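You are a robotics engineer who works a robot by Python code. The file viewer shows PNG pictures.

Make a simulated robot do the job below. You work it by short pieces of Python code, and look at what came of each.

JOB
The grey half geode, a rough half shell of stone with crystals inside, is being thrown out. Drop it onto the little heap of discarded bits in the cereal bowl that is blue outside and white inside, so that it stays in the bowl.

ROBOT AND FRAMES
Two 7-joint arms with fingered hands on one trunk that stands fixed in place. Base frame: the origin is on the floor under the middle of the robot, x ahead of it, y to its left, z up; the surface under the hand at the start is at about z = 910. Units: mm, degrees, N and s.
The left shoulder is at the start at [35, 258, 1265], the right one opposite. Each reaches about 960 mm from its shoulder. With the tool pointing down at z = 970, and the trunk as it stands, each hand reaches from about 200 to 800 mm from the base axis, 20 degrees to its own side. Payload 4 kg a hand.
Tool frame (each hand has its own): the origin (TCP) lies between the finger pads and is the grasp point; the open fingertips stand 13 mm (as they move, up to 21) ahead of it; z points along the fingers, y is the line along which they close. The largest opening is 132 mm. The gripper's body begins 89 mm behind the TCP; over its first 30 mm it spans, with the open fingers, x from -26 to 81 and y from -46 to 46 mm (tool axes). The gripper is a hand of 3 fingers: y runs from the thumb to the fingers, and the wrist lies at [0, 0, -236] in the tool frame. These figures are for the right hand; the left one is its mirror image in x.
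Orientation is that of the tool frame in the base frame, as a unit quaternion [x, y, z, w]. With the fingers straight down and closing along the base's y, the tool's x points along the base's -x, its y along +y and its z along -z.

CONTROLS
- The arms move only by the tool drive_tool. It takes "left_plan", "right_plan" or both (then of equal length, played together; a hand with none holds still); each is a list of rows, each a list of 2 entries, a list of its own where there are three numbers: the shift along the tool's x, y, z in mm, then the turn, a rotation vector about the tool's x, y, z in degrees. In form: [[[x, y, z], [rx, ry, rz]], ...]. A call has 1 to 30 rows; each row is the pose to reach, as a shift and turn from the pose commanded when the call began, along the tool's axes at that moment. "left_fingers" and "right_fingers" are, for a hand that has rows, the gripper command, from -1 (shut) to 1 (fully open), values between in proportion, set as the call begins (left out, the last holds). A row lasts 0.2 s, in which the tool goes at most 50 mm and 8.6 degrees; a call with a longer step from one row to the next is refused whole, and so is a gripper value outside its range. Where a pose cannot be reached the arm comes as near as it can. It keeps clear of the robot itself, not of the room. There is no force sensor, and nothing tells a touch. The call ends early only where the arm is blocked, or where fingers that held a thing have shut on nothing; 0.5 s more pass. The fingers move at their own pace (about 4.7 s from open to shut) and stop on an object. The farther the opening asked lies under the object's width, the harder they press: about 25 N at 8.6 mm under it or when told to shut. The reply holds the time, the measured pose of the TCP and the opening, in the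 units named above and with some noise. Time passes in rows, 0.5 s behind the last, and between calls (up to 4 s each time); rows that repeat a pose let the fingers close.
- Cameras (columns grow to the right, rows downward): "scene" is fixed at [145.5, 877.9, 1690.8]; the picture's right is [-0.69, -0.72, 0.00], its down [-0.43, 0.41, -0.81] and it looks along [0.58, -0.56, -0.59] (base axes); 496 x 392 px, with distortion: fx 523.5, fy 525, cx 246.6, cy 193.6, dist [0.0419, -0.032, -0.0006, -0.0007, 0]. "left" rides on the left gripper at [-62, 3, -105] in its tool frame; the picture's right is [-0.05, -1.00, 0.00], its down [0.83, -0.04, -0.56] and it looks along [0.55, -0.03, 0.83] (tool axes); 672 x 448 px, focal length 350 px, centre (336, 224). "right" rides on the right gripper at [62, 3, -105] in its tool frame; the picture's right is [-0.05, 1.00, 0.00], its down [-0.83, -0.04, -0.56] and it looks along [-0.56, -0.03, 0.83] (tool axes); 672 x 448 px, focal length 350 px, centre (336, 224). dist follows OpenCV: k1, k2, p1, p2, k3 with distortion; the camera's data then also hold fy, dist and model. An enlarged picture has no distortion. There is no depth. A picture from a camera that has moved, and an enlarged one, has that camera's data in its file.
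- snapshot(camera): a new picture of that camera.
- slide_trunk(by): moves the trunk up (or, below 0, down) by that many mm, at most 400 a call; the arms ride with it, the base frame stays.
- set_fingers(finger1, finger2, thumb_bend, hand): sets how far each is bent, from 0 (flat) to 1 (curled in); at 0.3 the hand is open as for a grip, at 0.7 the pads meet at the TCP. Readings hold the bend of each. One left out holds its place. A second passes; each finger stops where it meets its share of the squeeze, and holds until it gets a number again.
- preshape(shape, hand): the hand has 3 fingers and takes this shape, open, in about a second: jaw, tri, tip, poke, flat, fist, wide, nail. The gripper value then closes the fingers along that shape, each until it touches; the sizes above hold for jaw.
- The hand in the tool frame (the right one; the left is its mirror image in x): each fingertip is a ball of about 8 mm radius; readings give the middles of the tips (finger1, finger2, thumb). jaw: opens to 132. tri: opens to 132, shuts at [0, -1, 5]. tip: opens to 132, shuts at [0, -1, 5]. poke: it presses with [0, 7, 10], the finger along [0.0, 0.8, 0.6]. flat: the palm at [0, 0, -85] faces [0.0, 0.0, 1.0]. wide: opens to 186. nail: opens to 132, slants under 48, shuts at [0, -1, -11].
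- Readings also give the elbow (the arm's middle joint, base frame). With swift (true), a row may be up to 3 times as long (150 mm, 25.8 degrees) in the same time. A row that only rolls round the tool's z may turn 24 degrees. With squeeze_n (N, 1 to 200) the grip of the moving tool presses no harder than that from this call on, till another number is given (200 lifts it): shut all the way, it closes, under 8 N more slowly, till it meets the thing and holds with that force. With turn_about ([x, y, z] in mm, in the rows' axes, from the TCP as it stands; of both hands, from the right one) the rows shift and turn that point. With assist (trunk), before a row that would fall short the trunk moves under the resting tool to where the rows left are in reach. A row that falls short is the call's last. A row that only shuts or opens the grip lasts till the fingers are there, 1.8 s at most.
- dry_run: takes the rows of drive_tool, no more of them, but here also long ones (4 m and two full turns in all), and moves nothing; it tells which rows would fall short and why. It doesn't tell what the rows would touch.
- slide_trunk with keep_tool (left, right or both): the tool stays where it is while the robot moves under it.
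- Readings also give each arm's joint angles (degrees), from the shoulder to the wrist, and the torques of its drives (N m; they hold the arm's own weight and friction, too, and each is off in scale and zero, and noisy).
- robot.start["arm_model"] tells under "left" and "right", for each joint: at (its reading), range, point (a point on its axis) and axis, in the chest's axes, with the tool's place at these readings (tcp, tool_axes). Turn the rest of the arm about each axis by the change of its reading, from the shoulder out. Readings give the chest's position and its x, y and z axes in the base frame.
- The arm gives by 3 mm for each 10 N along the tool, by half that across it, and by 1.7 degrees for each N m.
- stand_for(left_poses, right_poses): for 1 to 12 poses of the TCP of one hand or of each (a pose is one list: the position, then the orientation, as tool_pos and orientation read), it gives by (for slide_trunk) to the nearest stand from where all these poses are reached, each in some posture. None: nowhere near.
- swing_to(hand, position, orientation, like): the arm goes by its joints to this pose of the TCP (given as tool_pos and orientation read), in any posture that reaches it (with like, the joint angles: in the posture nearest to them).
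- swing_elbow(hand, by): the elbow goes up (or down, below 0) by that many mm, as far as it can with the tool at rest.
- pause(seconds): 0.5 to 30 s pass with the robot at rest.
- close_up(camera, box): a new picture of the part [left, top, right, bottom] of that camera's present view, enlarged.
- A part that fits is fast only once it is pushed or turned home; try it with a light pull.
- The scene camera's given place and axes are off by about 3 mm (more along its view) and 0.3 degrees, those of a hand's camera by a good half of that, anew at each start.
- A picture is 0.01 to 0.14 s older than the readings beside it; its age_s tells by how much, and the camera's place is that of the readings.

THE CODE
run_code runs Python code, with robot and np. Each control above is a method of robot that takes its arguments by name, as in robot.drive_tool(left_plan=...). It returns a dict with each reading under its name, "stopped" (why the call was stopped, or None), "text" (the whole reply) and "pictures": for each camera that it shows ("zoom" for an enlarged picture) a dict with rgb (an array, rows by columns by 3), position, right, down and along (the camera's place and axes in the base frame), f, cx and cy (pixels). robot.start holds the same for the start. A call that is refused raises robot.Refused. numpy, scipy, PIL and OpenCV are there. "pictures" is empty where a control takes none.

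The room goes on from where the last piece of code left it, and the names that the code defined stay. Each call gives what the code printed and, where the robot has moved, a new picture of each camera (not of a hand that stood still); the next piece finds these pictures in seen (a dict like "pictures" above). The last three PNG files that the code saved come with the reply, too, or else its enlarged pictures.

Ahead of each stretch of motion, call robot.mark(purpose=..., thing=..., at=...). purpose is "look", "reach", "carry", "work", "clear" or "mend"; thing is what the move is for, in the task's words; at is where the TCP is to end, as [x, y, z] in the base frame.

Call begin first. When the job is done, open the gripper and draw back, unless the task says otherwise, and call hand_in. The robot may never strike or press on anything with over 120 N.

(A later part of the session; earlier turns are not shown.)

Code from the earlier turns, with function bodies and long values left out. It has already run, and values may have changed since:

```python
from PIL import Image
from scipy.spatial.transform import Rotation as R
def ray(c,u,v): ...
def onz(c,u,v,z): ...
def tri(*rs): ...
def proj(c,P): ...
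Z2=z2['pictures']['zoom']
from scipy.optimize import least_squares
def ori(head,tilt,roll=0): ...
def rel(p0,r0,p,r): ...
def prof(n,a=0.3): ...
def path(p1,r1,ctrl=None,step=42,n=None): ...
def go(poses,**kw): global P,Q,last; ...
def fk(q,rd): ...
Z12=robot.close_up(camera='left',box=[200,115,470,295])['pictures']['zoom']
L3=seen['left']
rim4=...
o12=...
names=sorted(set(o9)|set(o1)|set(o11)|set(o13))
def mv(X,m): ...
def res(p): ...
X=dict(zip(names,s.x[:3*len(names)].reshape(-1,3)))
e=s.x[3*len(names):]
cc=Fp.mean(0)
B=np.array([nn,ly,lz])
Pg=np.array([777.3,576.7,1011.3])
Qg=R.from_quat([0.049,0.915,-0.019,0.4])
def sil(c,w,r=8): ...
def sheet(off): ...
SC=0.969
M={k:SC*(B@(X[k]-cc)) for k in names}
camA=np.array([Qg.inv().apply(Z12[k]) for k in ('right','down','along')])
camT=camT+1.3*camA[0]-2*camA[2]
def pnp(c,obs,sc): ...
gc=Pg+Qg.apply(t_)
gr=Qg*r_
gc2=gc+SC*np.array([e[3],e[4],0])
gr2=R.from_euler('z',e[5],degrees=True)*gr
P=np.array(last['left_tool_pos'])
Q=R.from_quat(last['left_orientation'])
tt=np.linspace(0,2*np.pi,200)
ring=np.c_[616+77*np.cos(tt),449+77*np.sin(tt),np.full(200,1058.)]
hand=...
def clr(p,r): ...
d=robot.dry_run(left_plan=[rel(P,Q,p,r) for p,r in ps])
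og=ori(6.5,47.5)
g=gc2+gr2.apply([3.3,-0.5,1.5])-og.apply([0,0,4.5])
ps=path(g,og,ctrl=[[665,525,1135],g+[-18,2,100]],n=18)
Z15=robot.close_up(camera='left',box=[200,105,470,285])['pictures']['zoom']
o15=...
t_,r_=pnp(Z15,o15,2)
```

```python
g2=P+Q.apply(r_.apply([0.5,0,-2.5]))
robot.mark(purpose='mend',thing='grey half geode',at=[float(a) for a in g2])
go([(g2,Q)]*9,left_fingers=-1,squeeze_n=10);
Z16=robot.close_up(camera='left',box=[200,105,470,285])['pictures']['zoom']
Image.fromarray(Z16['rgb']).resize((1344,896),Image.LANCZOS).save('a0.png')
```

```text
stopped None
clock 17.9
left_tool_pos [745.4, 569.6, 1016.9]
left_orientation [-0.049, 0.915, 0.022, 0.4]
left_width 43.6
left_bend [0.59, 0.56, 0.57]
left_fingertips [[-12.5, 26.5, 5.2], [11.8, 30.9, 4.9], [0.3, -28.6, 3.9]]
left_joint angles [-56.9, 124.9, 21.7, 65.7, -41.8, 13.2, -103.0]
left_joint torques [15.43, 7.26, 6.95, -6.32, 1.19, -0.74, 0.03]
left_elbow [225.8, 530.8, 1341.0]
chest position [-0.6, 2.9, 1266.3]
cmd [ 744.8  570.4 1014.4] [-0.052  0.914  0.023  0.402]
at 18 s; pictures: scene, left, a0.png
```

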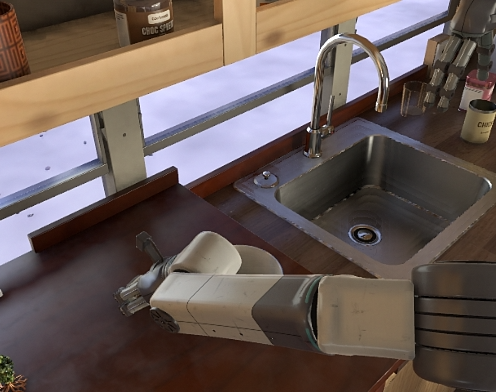

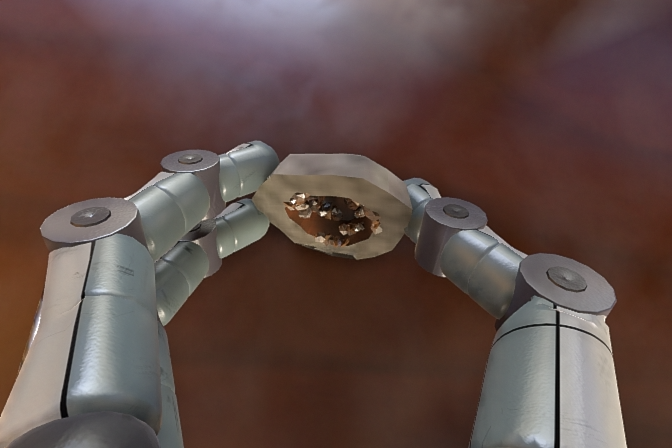

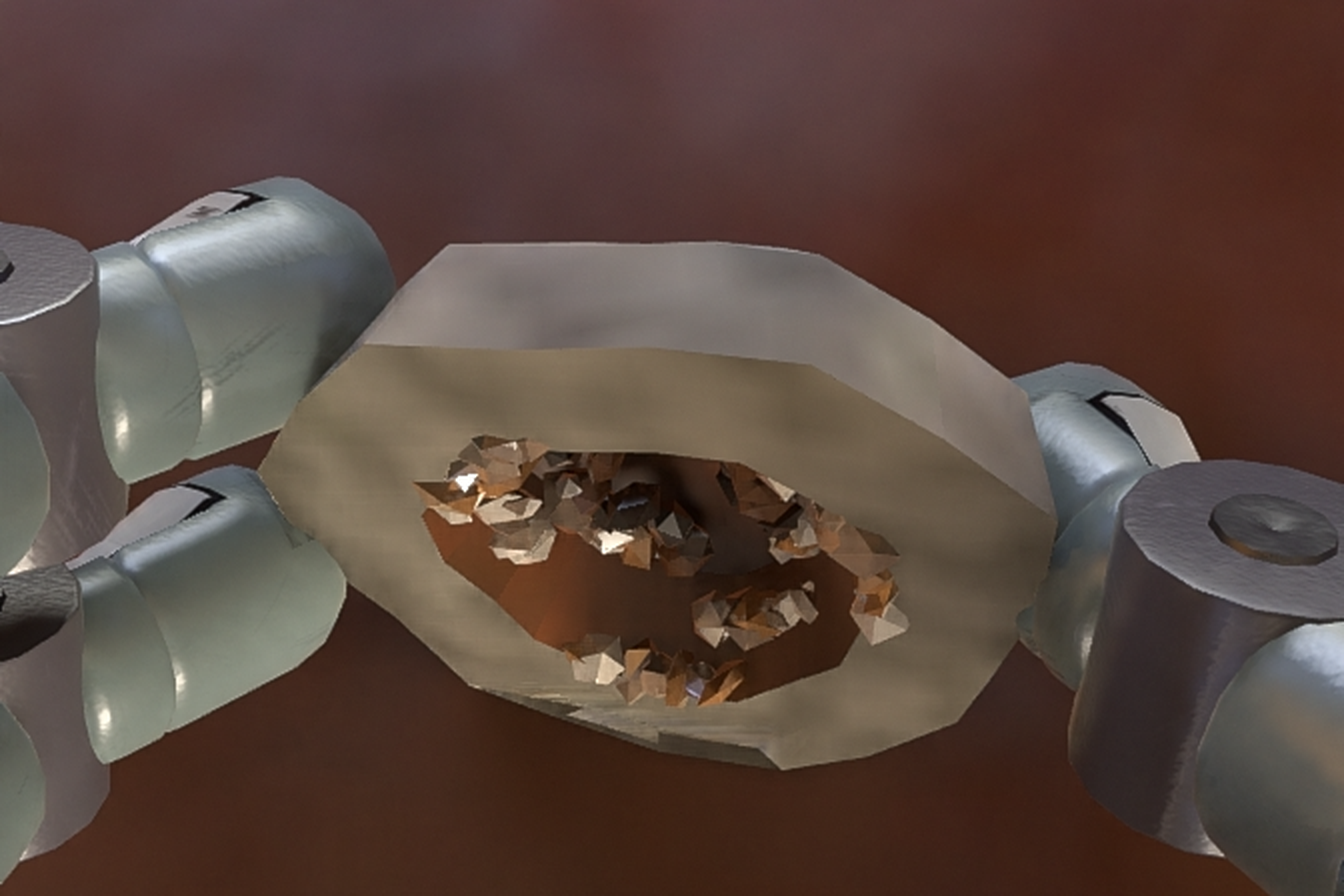

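```python
o16=dict(a=(447,245),b=(818,254),bc=(936,322),c=(1025,390),A=(365,344),AB=(655,348),B=(813,365),BC=(943,438),C=(1056,521),KA=(299,402),K=(258,470),H=(469,686),G=(783,769),F=(864,758),E=(957,722))
t_,r_=pnp(Z16,o16,2);print(t_,r_.as_matrix().round(2))
for t in last['left_fingertips']: print('tip',r_.inv().apply(t-t_).round(1))
Z17=robot.close_up(camera='left',box=[200,105,470,285]);print(Z17['text']);Z17=Z17['pictures']['zoom']
Image.fromarray(Z17['rgb']).resize((1344,896),Image.LANCZOS).save('a0.png')
```

```text
pnp rms 2.688263762832996
[ 3.93508413  0.47170238 -3.06636067] [[-0.42 -0.03 -0.91]
 [-0.18  0.98  0.06]
 [ 0.89  0.19 -0.42]]
tip [ 9.6 27.5 12.9]
tip [-1.7 31.2 -8.8]
tip [ 12.9 -27.2  -1.2]
2.49 times; it has an f, cx and cy of its own
at 18 s; pictures: a0.png
```

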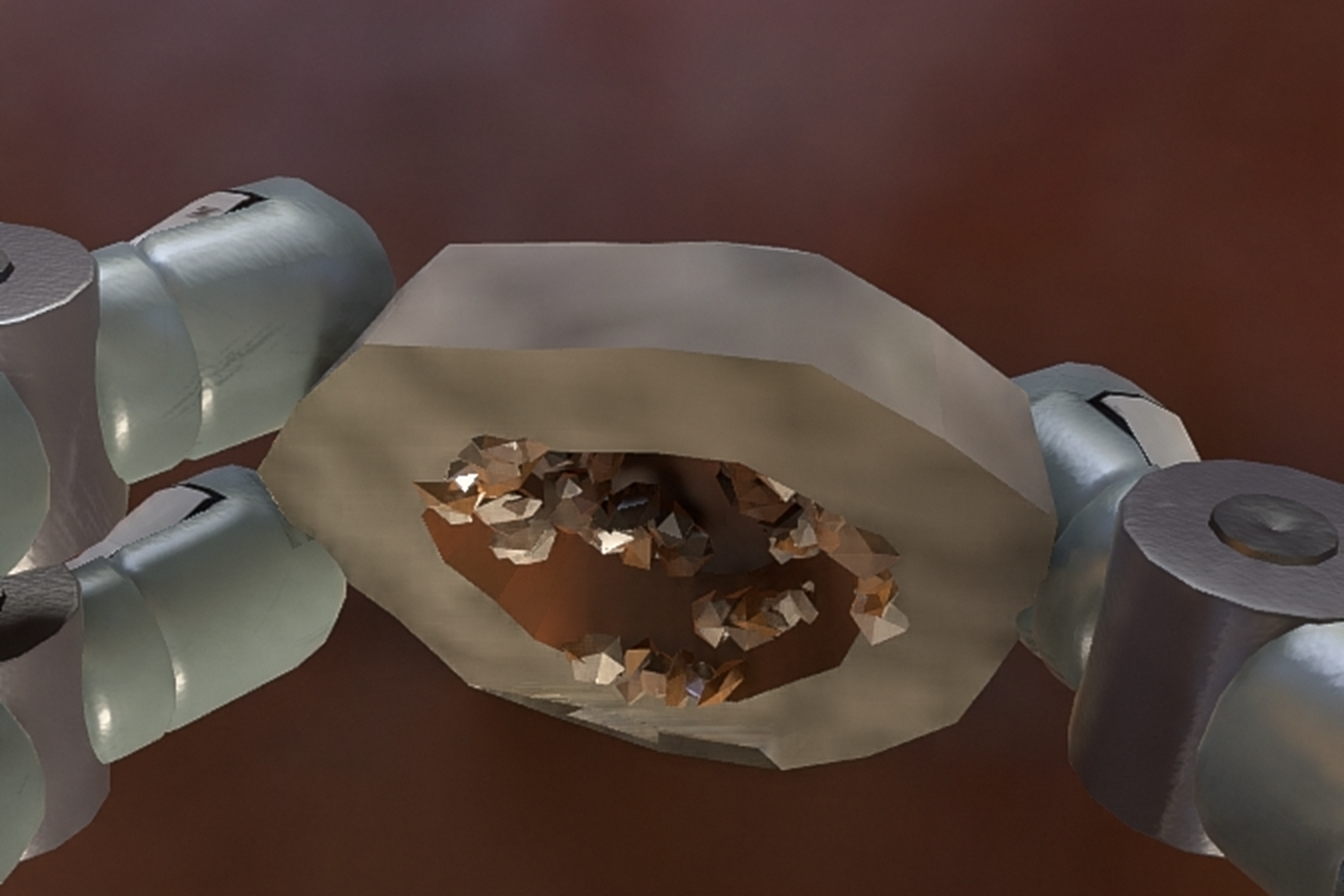

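```python
robot.mark(purpose='mend',thing='grey half geode',at=[float(a) for a in P])
r=robot.pause(seconds=1.0)
for k in ('clock','left_tool_pos','left_width','left_bend','left_fingertips'): print(k,r[k])
Z18=robot.close_up(camera='left',box=[200,105,470,285])['pictures']['zoom']
Image.fromarray(Z18['rgb']).resize((1344,896),Image.LANCZOS).save('a0.png')
```

```text
clock 18.9
left_tool_pos [745.4, 569.6, 1017.1]
left_width 43.6
left_bend [0.59, 0.56, 0.57]
left_fingertips [[-12.5, 26.5, 5.2], [11.8, 30.9, 4.9], [0.3, -28.6, 3.9]]
at 19 s; pictures: scene, a0.png
```

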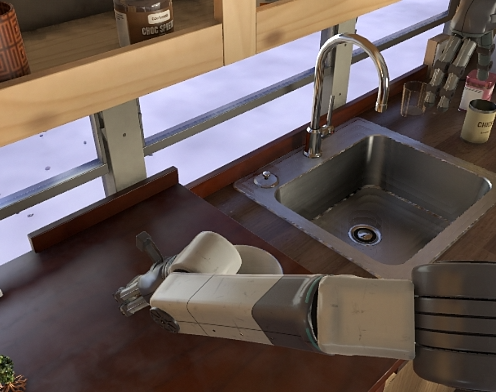

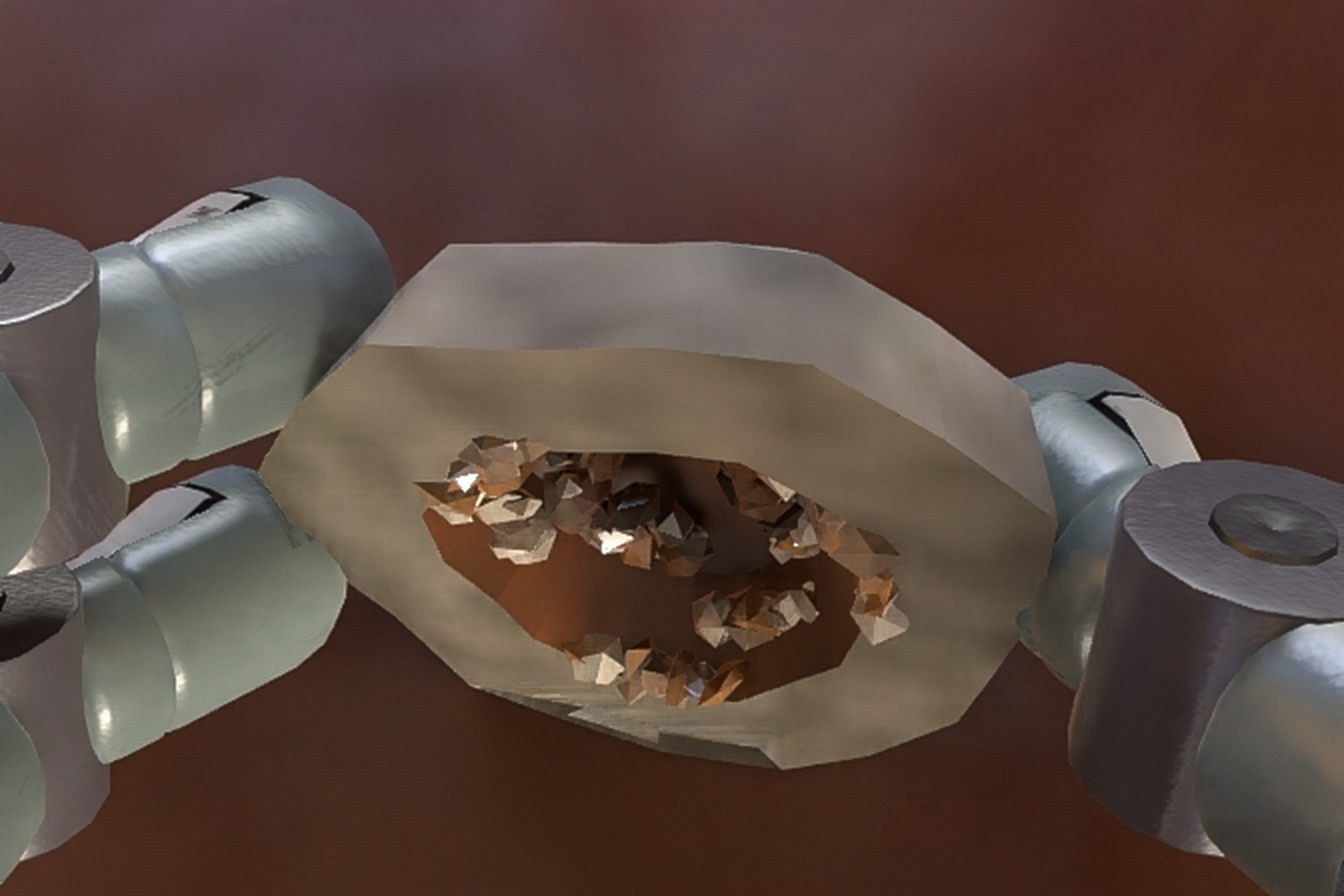

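```python
P=np.array(r['left_tool_pos']);Q=R.from_quat(r['left_orientation'])
ob=ori(6,14);tb=np.array([614,450,1108.])
ps=path(tb,ob,ctrl=[[741,568,1110],[655,485,1160]],step=24)
d=robot.dry_run(left_plan=[rel(P,Q,p,r) for p,r in ps]+[rel(P,Q,tb-[0,0,50],ob)]);print(d['text'],len(ps))
assert 'every row' in d['text']
print([round(clr(p,r)) for p,r in ps],[round(np.min(np.linalg.norm(ring-p,axis=1))) for p,r in ps])
robot.mark(purpose='carry',thing='grey half geode',at=[float(a) for a in tb])
go(ps);
```

```text
every row is in reach
left fingertips at the last pose, as now bent (base frame): [[623.0, 478.0, 1055.0], [600.0, 481.0, 1048.0], [617.0, 422.0, 1053.0]] 15
[8, 14, 28, 34, 40, 42, 41, 46, 54, 61, 63, 58, 50, 45, 43] [107, 104, 98, 90, 81, 73, 68, 66, 68, 74, 81, 86, 90, 91, 90]
stopped None
clock 22.3
left_tool_pos [614.3, 452.2, 1104.4]
left_orientation [-0.054, 0.991, 0.006, 0.122]
left_width 41.3
left_bend [0.59, 0.56, 0.58]
left_fingertips [[-12.1, 26.0, 4.4], [11.8, 30.9, 4.9], [-0.6, -29.3, 4.0]]
left_joint angles [-29.4, 135.7, 9.7, 81.7, -47.7, 54.9, -81.7]
left_joint torques [14.24, 9.84, 7.0, -7.5, 1.13, -0.19, 0.07]
left_elbow [198.3, 490.8, 1452.4]
chest position [-0.6, 3.7, 1267.2]
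cmd [ 614.  450. 1108.] [-0.052  0.991  0.006  0.122]
at 22 s; pictures: scene, left
```

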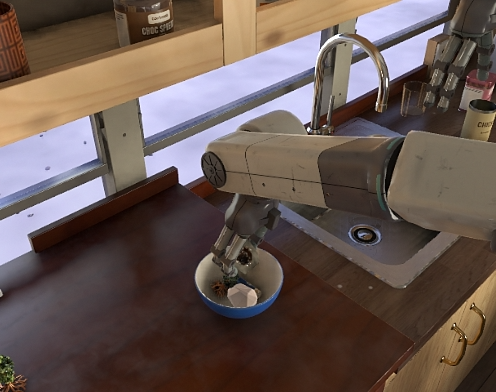

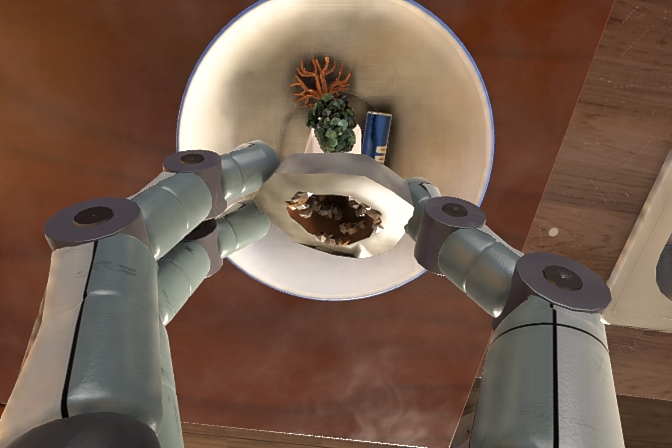

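```python
L4=seen['left']
Z19=robot.close_up(camera='left',box=[240,45,432,173])['pictures']['zoom']
Z20=robot.close_up(camera='scene',box=[180,225,300,320])['pictures']['zoom']
Image.fromarray(Z19['rgb']).save('a0.png');Image.fromarray(Z20['rgb']).resize((992,776),Image.LANCZOS).save('a1.png')
rim5=[(176,140),(182,95),(205,45),(258,0),(415,0),(465,47),(488,95),(495,145),(486,195),(400,288),(335,301),(270,288)]
for nm,c_,rr in (('L4',L4,rim5),('L3',L3,rim4)):
    s=least_squares(lambda p:[np.linalg.norm(onz(c_,u,v,p[2])[:2]-p[:2])-74.3 for u,v in rr],[615,450,1055]);print(nm,s.x,np.std(s.fun))
print('crown',tri(ray(Z2,211,180),ray(L3,319,115),ray(L4,333,122)))
for u in [(222,148),(245,168),(215,215),(178,168),(250,198),(245,230),(280,235)]:
    print(u,[onz(Z2,*u,z).round() for z in (1020,1030,1040,1050)])
```

```text
L4 [ 619.67420436  451.43019697 1057.92919891] 0.25269800978397666
L3 [ 618.34965976  449.28481111 1056.57776623] 0.766526986634265
crown (array([ 634.80762981,  453.13415458, 1030.41456318]), [4.0, 0.8, 3.2])
(222, 148) [array([ 651.,  427., 1020.]), array([ 644.,  433., 1030.]), array([ 636.,  440., 1040.]), array([ 629.,  447., 1050.])]
(245, 168) [array([ 635.,  428., 1020.]), array([ 628.,  434., 1030.]), array([ 621.,  441., 1040.]), array([ 613.,  448., 1050.])]
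(215, 215) [array([ 624.,  456., 1020.]), array([ 617.,  462., 1030.]), array([ 610.,  468., 1040.]), array([ 602.,  475., 1050.])]
(178, 168) [array([ 655.,  449., 1020.]), array([ 648.,  455., 1030.]), array([ 640.,  461., 1040.]), array([ 633.,  468., 1050.])]
(250, 198) [array([ 621.,  438., 1020.]), array([ 614.,  445., 1030.]), array([ 607.,  451., 1040.]), array([ 599.,  458., 1050.])]
(245, 230) [array([ 609.,  452., 1020.]), array([ 602.,  459., 1030.]), array([ 595.,  465., 1040.]), array([ 588.,  471., 1050.])]
(280, 235) [array([ 597.,  444., 1020.]), array([ 590.,  450., 1030.]), array([ 583.,  457., 1040.]), array([ 576.,  463., 1050.])]
at 22 s; pictures: a0.png, a1.png
```

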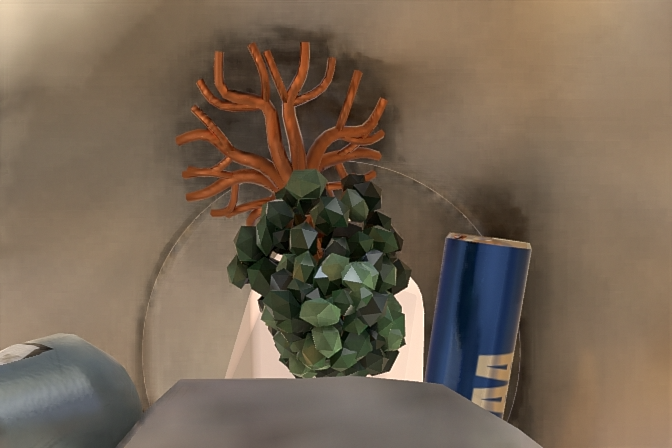

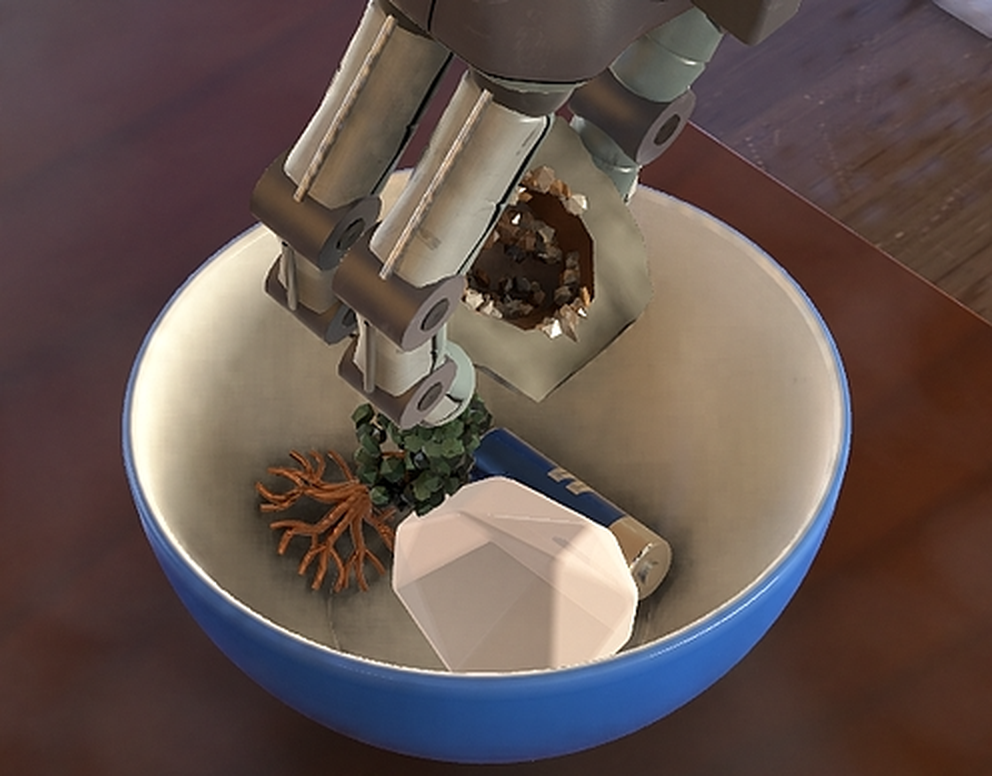

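```python
tr=P+np.array([-1,-4,-31.])
robot.mark(purpose='carry',thing='grey half geode',at=[float(a) for a in tr])
go(path(tr,Q,n=4));
robot.mark(purpose='clear',thing='grey half geode',at=[float(a) for a in tr])
go([(P,Q)]*4,left_fingers=0.2);
Z21=robot.close_up(camera='scene',box=[180,235,300,330])['pictures']['zoom']
Image.fromarray(Z21['rgb']).resize((992,776),Image.LANCZOS).save('a1.png')
```

```text
stopped None
clock 23.6
left_tool_pos [611.2, 446.4, 1075.2]
left_orientation [-0.054, 0.991, 0.007, 0.123]
left_width 41.3
left_bend [0.59, 0.56, 0.58]
left_fingertips [[-12.1, 26.0, 4.4], [11.8, 30.9, 4.9], [-0.6, -29.3, 4.0]]
left_joint angles [-31.9, 135.5, 9.4, 83.1, -48.8, 51.1, -80.5]
left_joint torques [14.07, 8.94, 7.5, -8.21, 1.32, -0.27, -0.08]
left_elbow [205.8, 495.5, 1444.6]
chest position [-0.8, 3.4, 1267.2]
cmd [ 613.  446. 1077.] [-0.052  0.991  0.006  0.122]
stopped None
clock 25.5
left_tool_pos [611.4, 446.4, 1075.6]
left_orientation [-0.054, 0.991, 0.006, 0.123]
left_width 79.3
left_bend [0.46, 0.46, 0.46]
left_fingertips [[-12.5, 47.4, 4.4], [12.0, 48.2, 5.5], [-0.3, -49.1, 5.0]]
left_joint angles [-31.9, 135.5, 9.4, 83.1, -48.7, 51.2, -80.5]
left_joint torques [13.71, 8.97, 6.53, -7.24, 1.11, -0.17, -0.02]
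left_elbow [205.8, 495.5, 1444.6]
chest position [-0.8, 3.4, 1267.2]
cmd [ 613.  446. 1077.] [-0.052  0.991  0.006  0.122]
at 26 s; pictures: scene, left, a1.png
```

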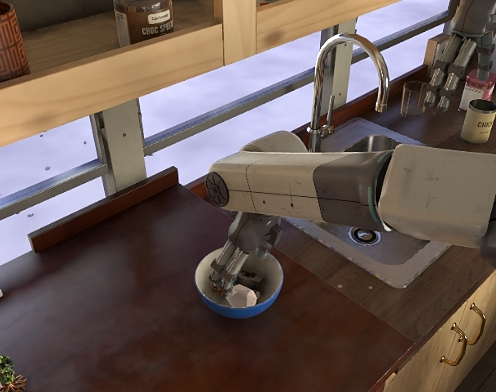

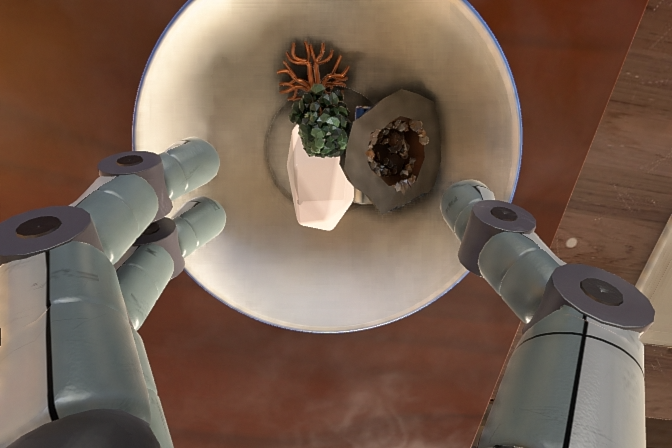

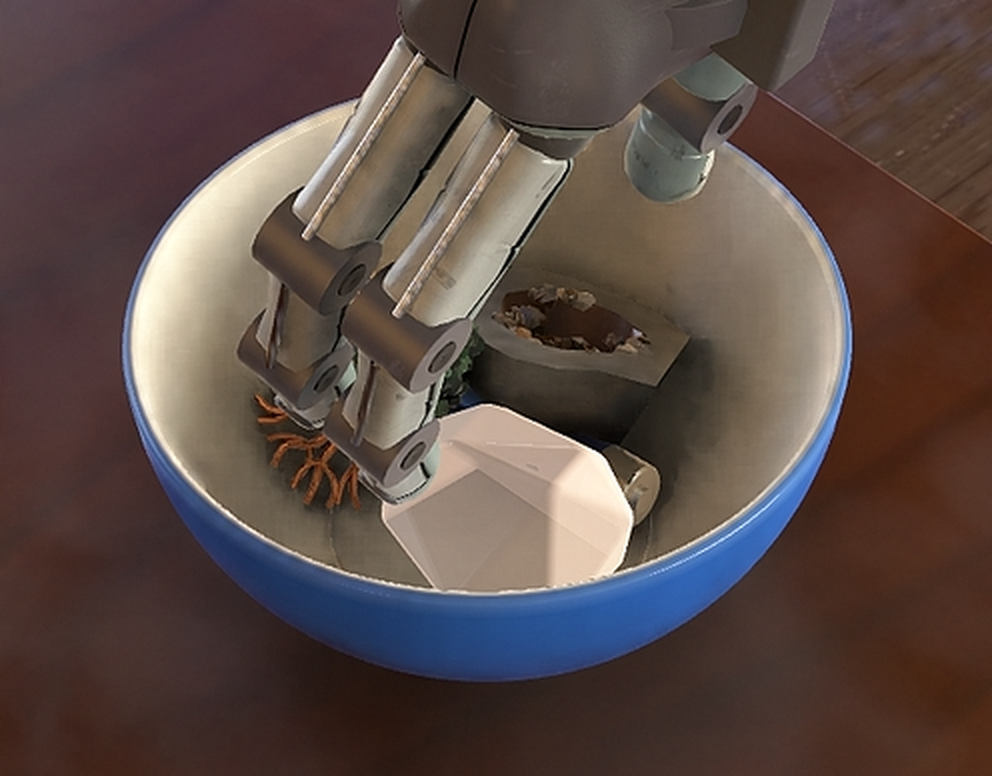

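```python
te=np.array([505,440,1185.])
ps=path(te,Q,ctrl=[[590,444,1135]],step=32)
d=robot.dry_run(left_plan=[rel(P,Q,p,r) for p,r in ps]);print(d['text'])
assert 'every row' in d['text']
robot.mark(purpose='clear',thing='grey half geode',at=[float(a) for a in te])
go(ps,left_fingers=1);
Z22=robot.close_up(camera='scene',box=[180,235,300,330])['pictures']['zoom']
Image.fromarray(Z22['rgb']).resize((992,776),Image.LANCZOS).save('a1.png')
```

```text
every row is in reach
left fingertips at the last pose, as now bent (base frame): [[512.0, 488.0, 1181.0], [488.0, 487.0, 1175.0], [511.0, 392.0, 1178.0]]
stopped None
clock 27.4
left_tool_pos [504.5, 440.2, 1184.7]
left_orientation [-0.053, 0.991, 0.007, 0.123]
left_width 132.0
left_bend [0.3, 0.3, 0.29]
left_fingertips [[-12.0, 73.9, 5.0], [12.0, 74.7, 5.4], [0.2, -75.1, 5.4]]
left_joint angles [-0.1, 130.9, -2.1, 100.5, -53.9, 63.2, -75.9]
left_joint torques [8.25, 11.63, 7.65, -7.45, 1.32, -0.04, -0.03]
left_elbow [84.1, 517.0, 1483.2]
chest position [-1.1, 3.2, 1266.2]
cmd [ 505.  440. 1185.] [-0.052  0.991  0.006  0.122]
at 27 s; pictures: scene, left, a1.png
```

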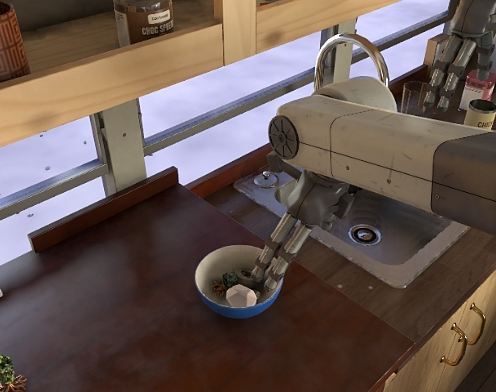

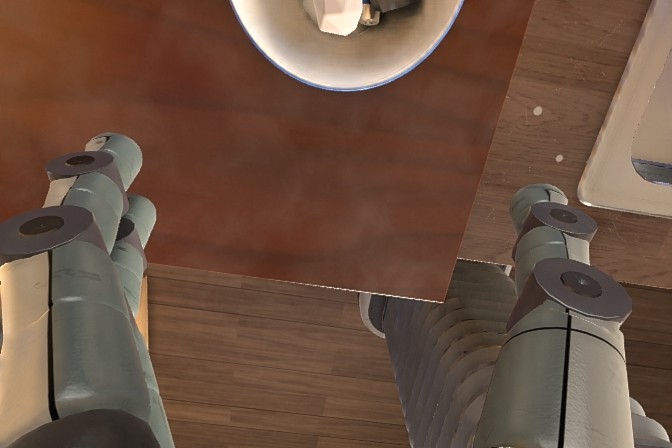

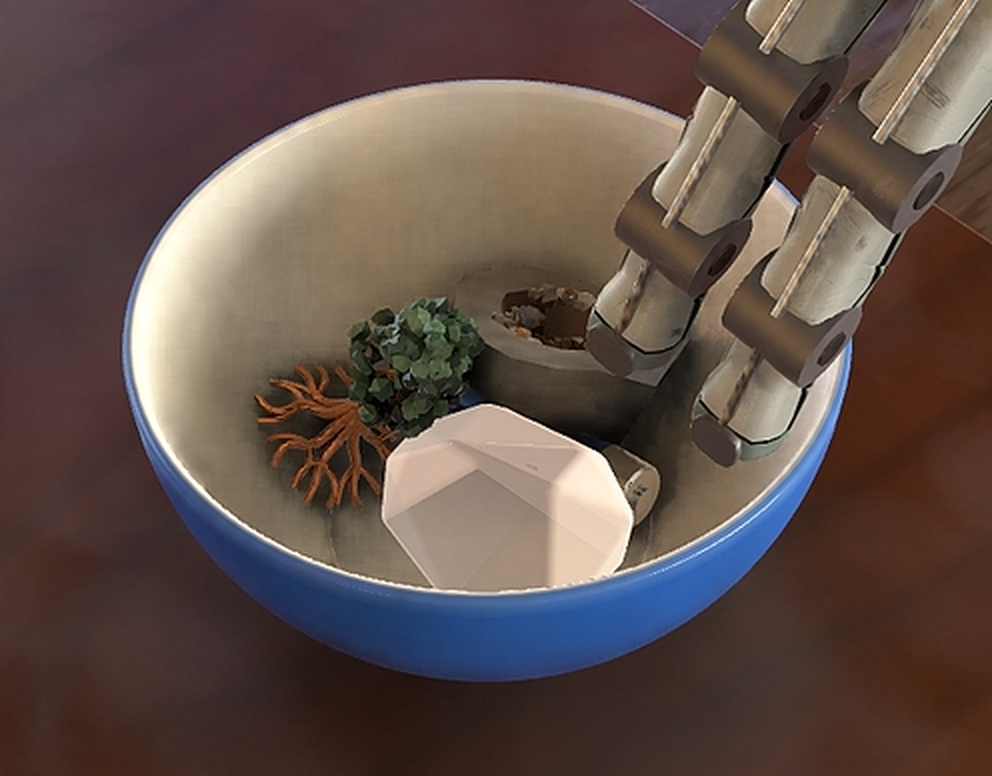

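Request:
hand_in()

```text
Handed in.
```

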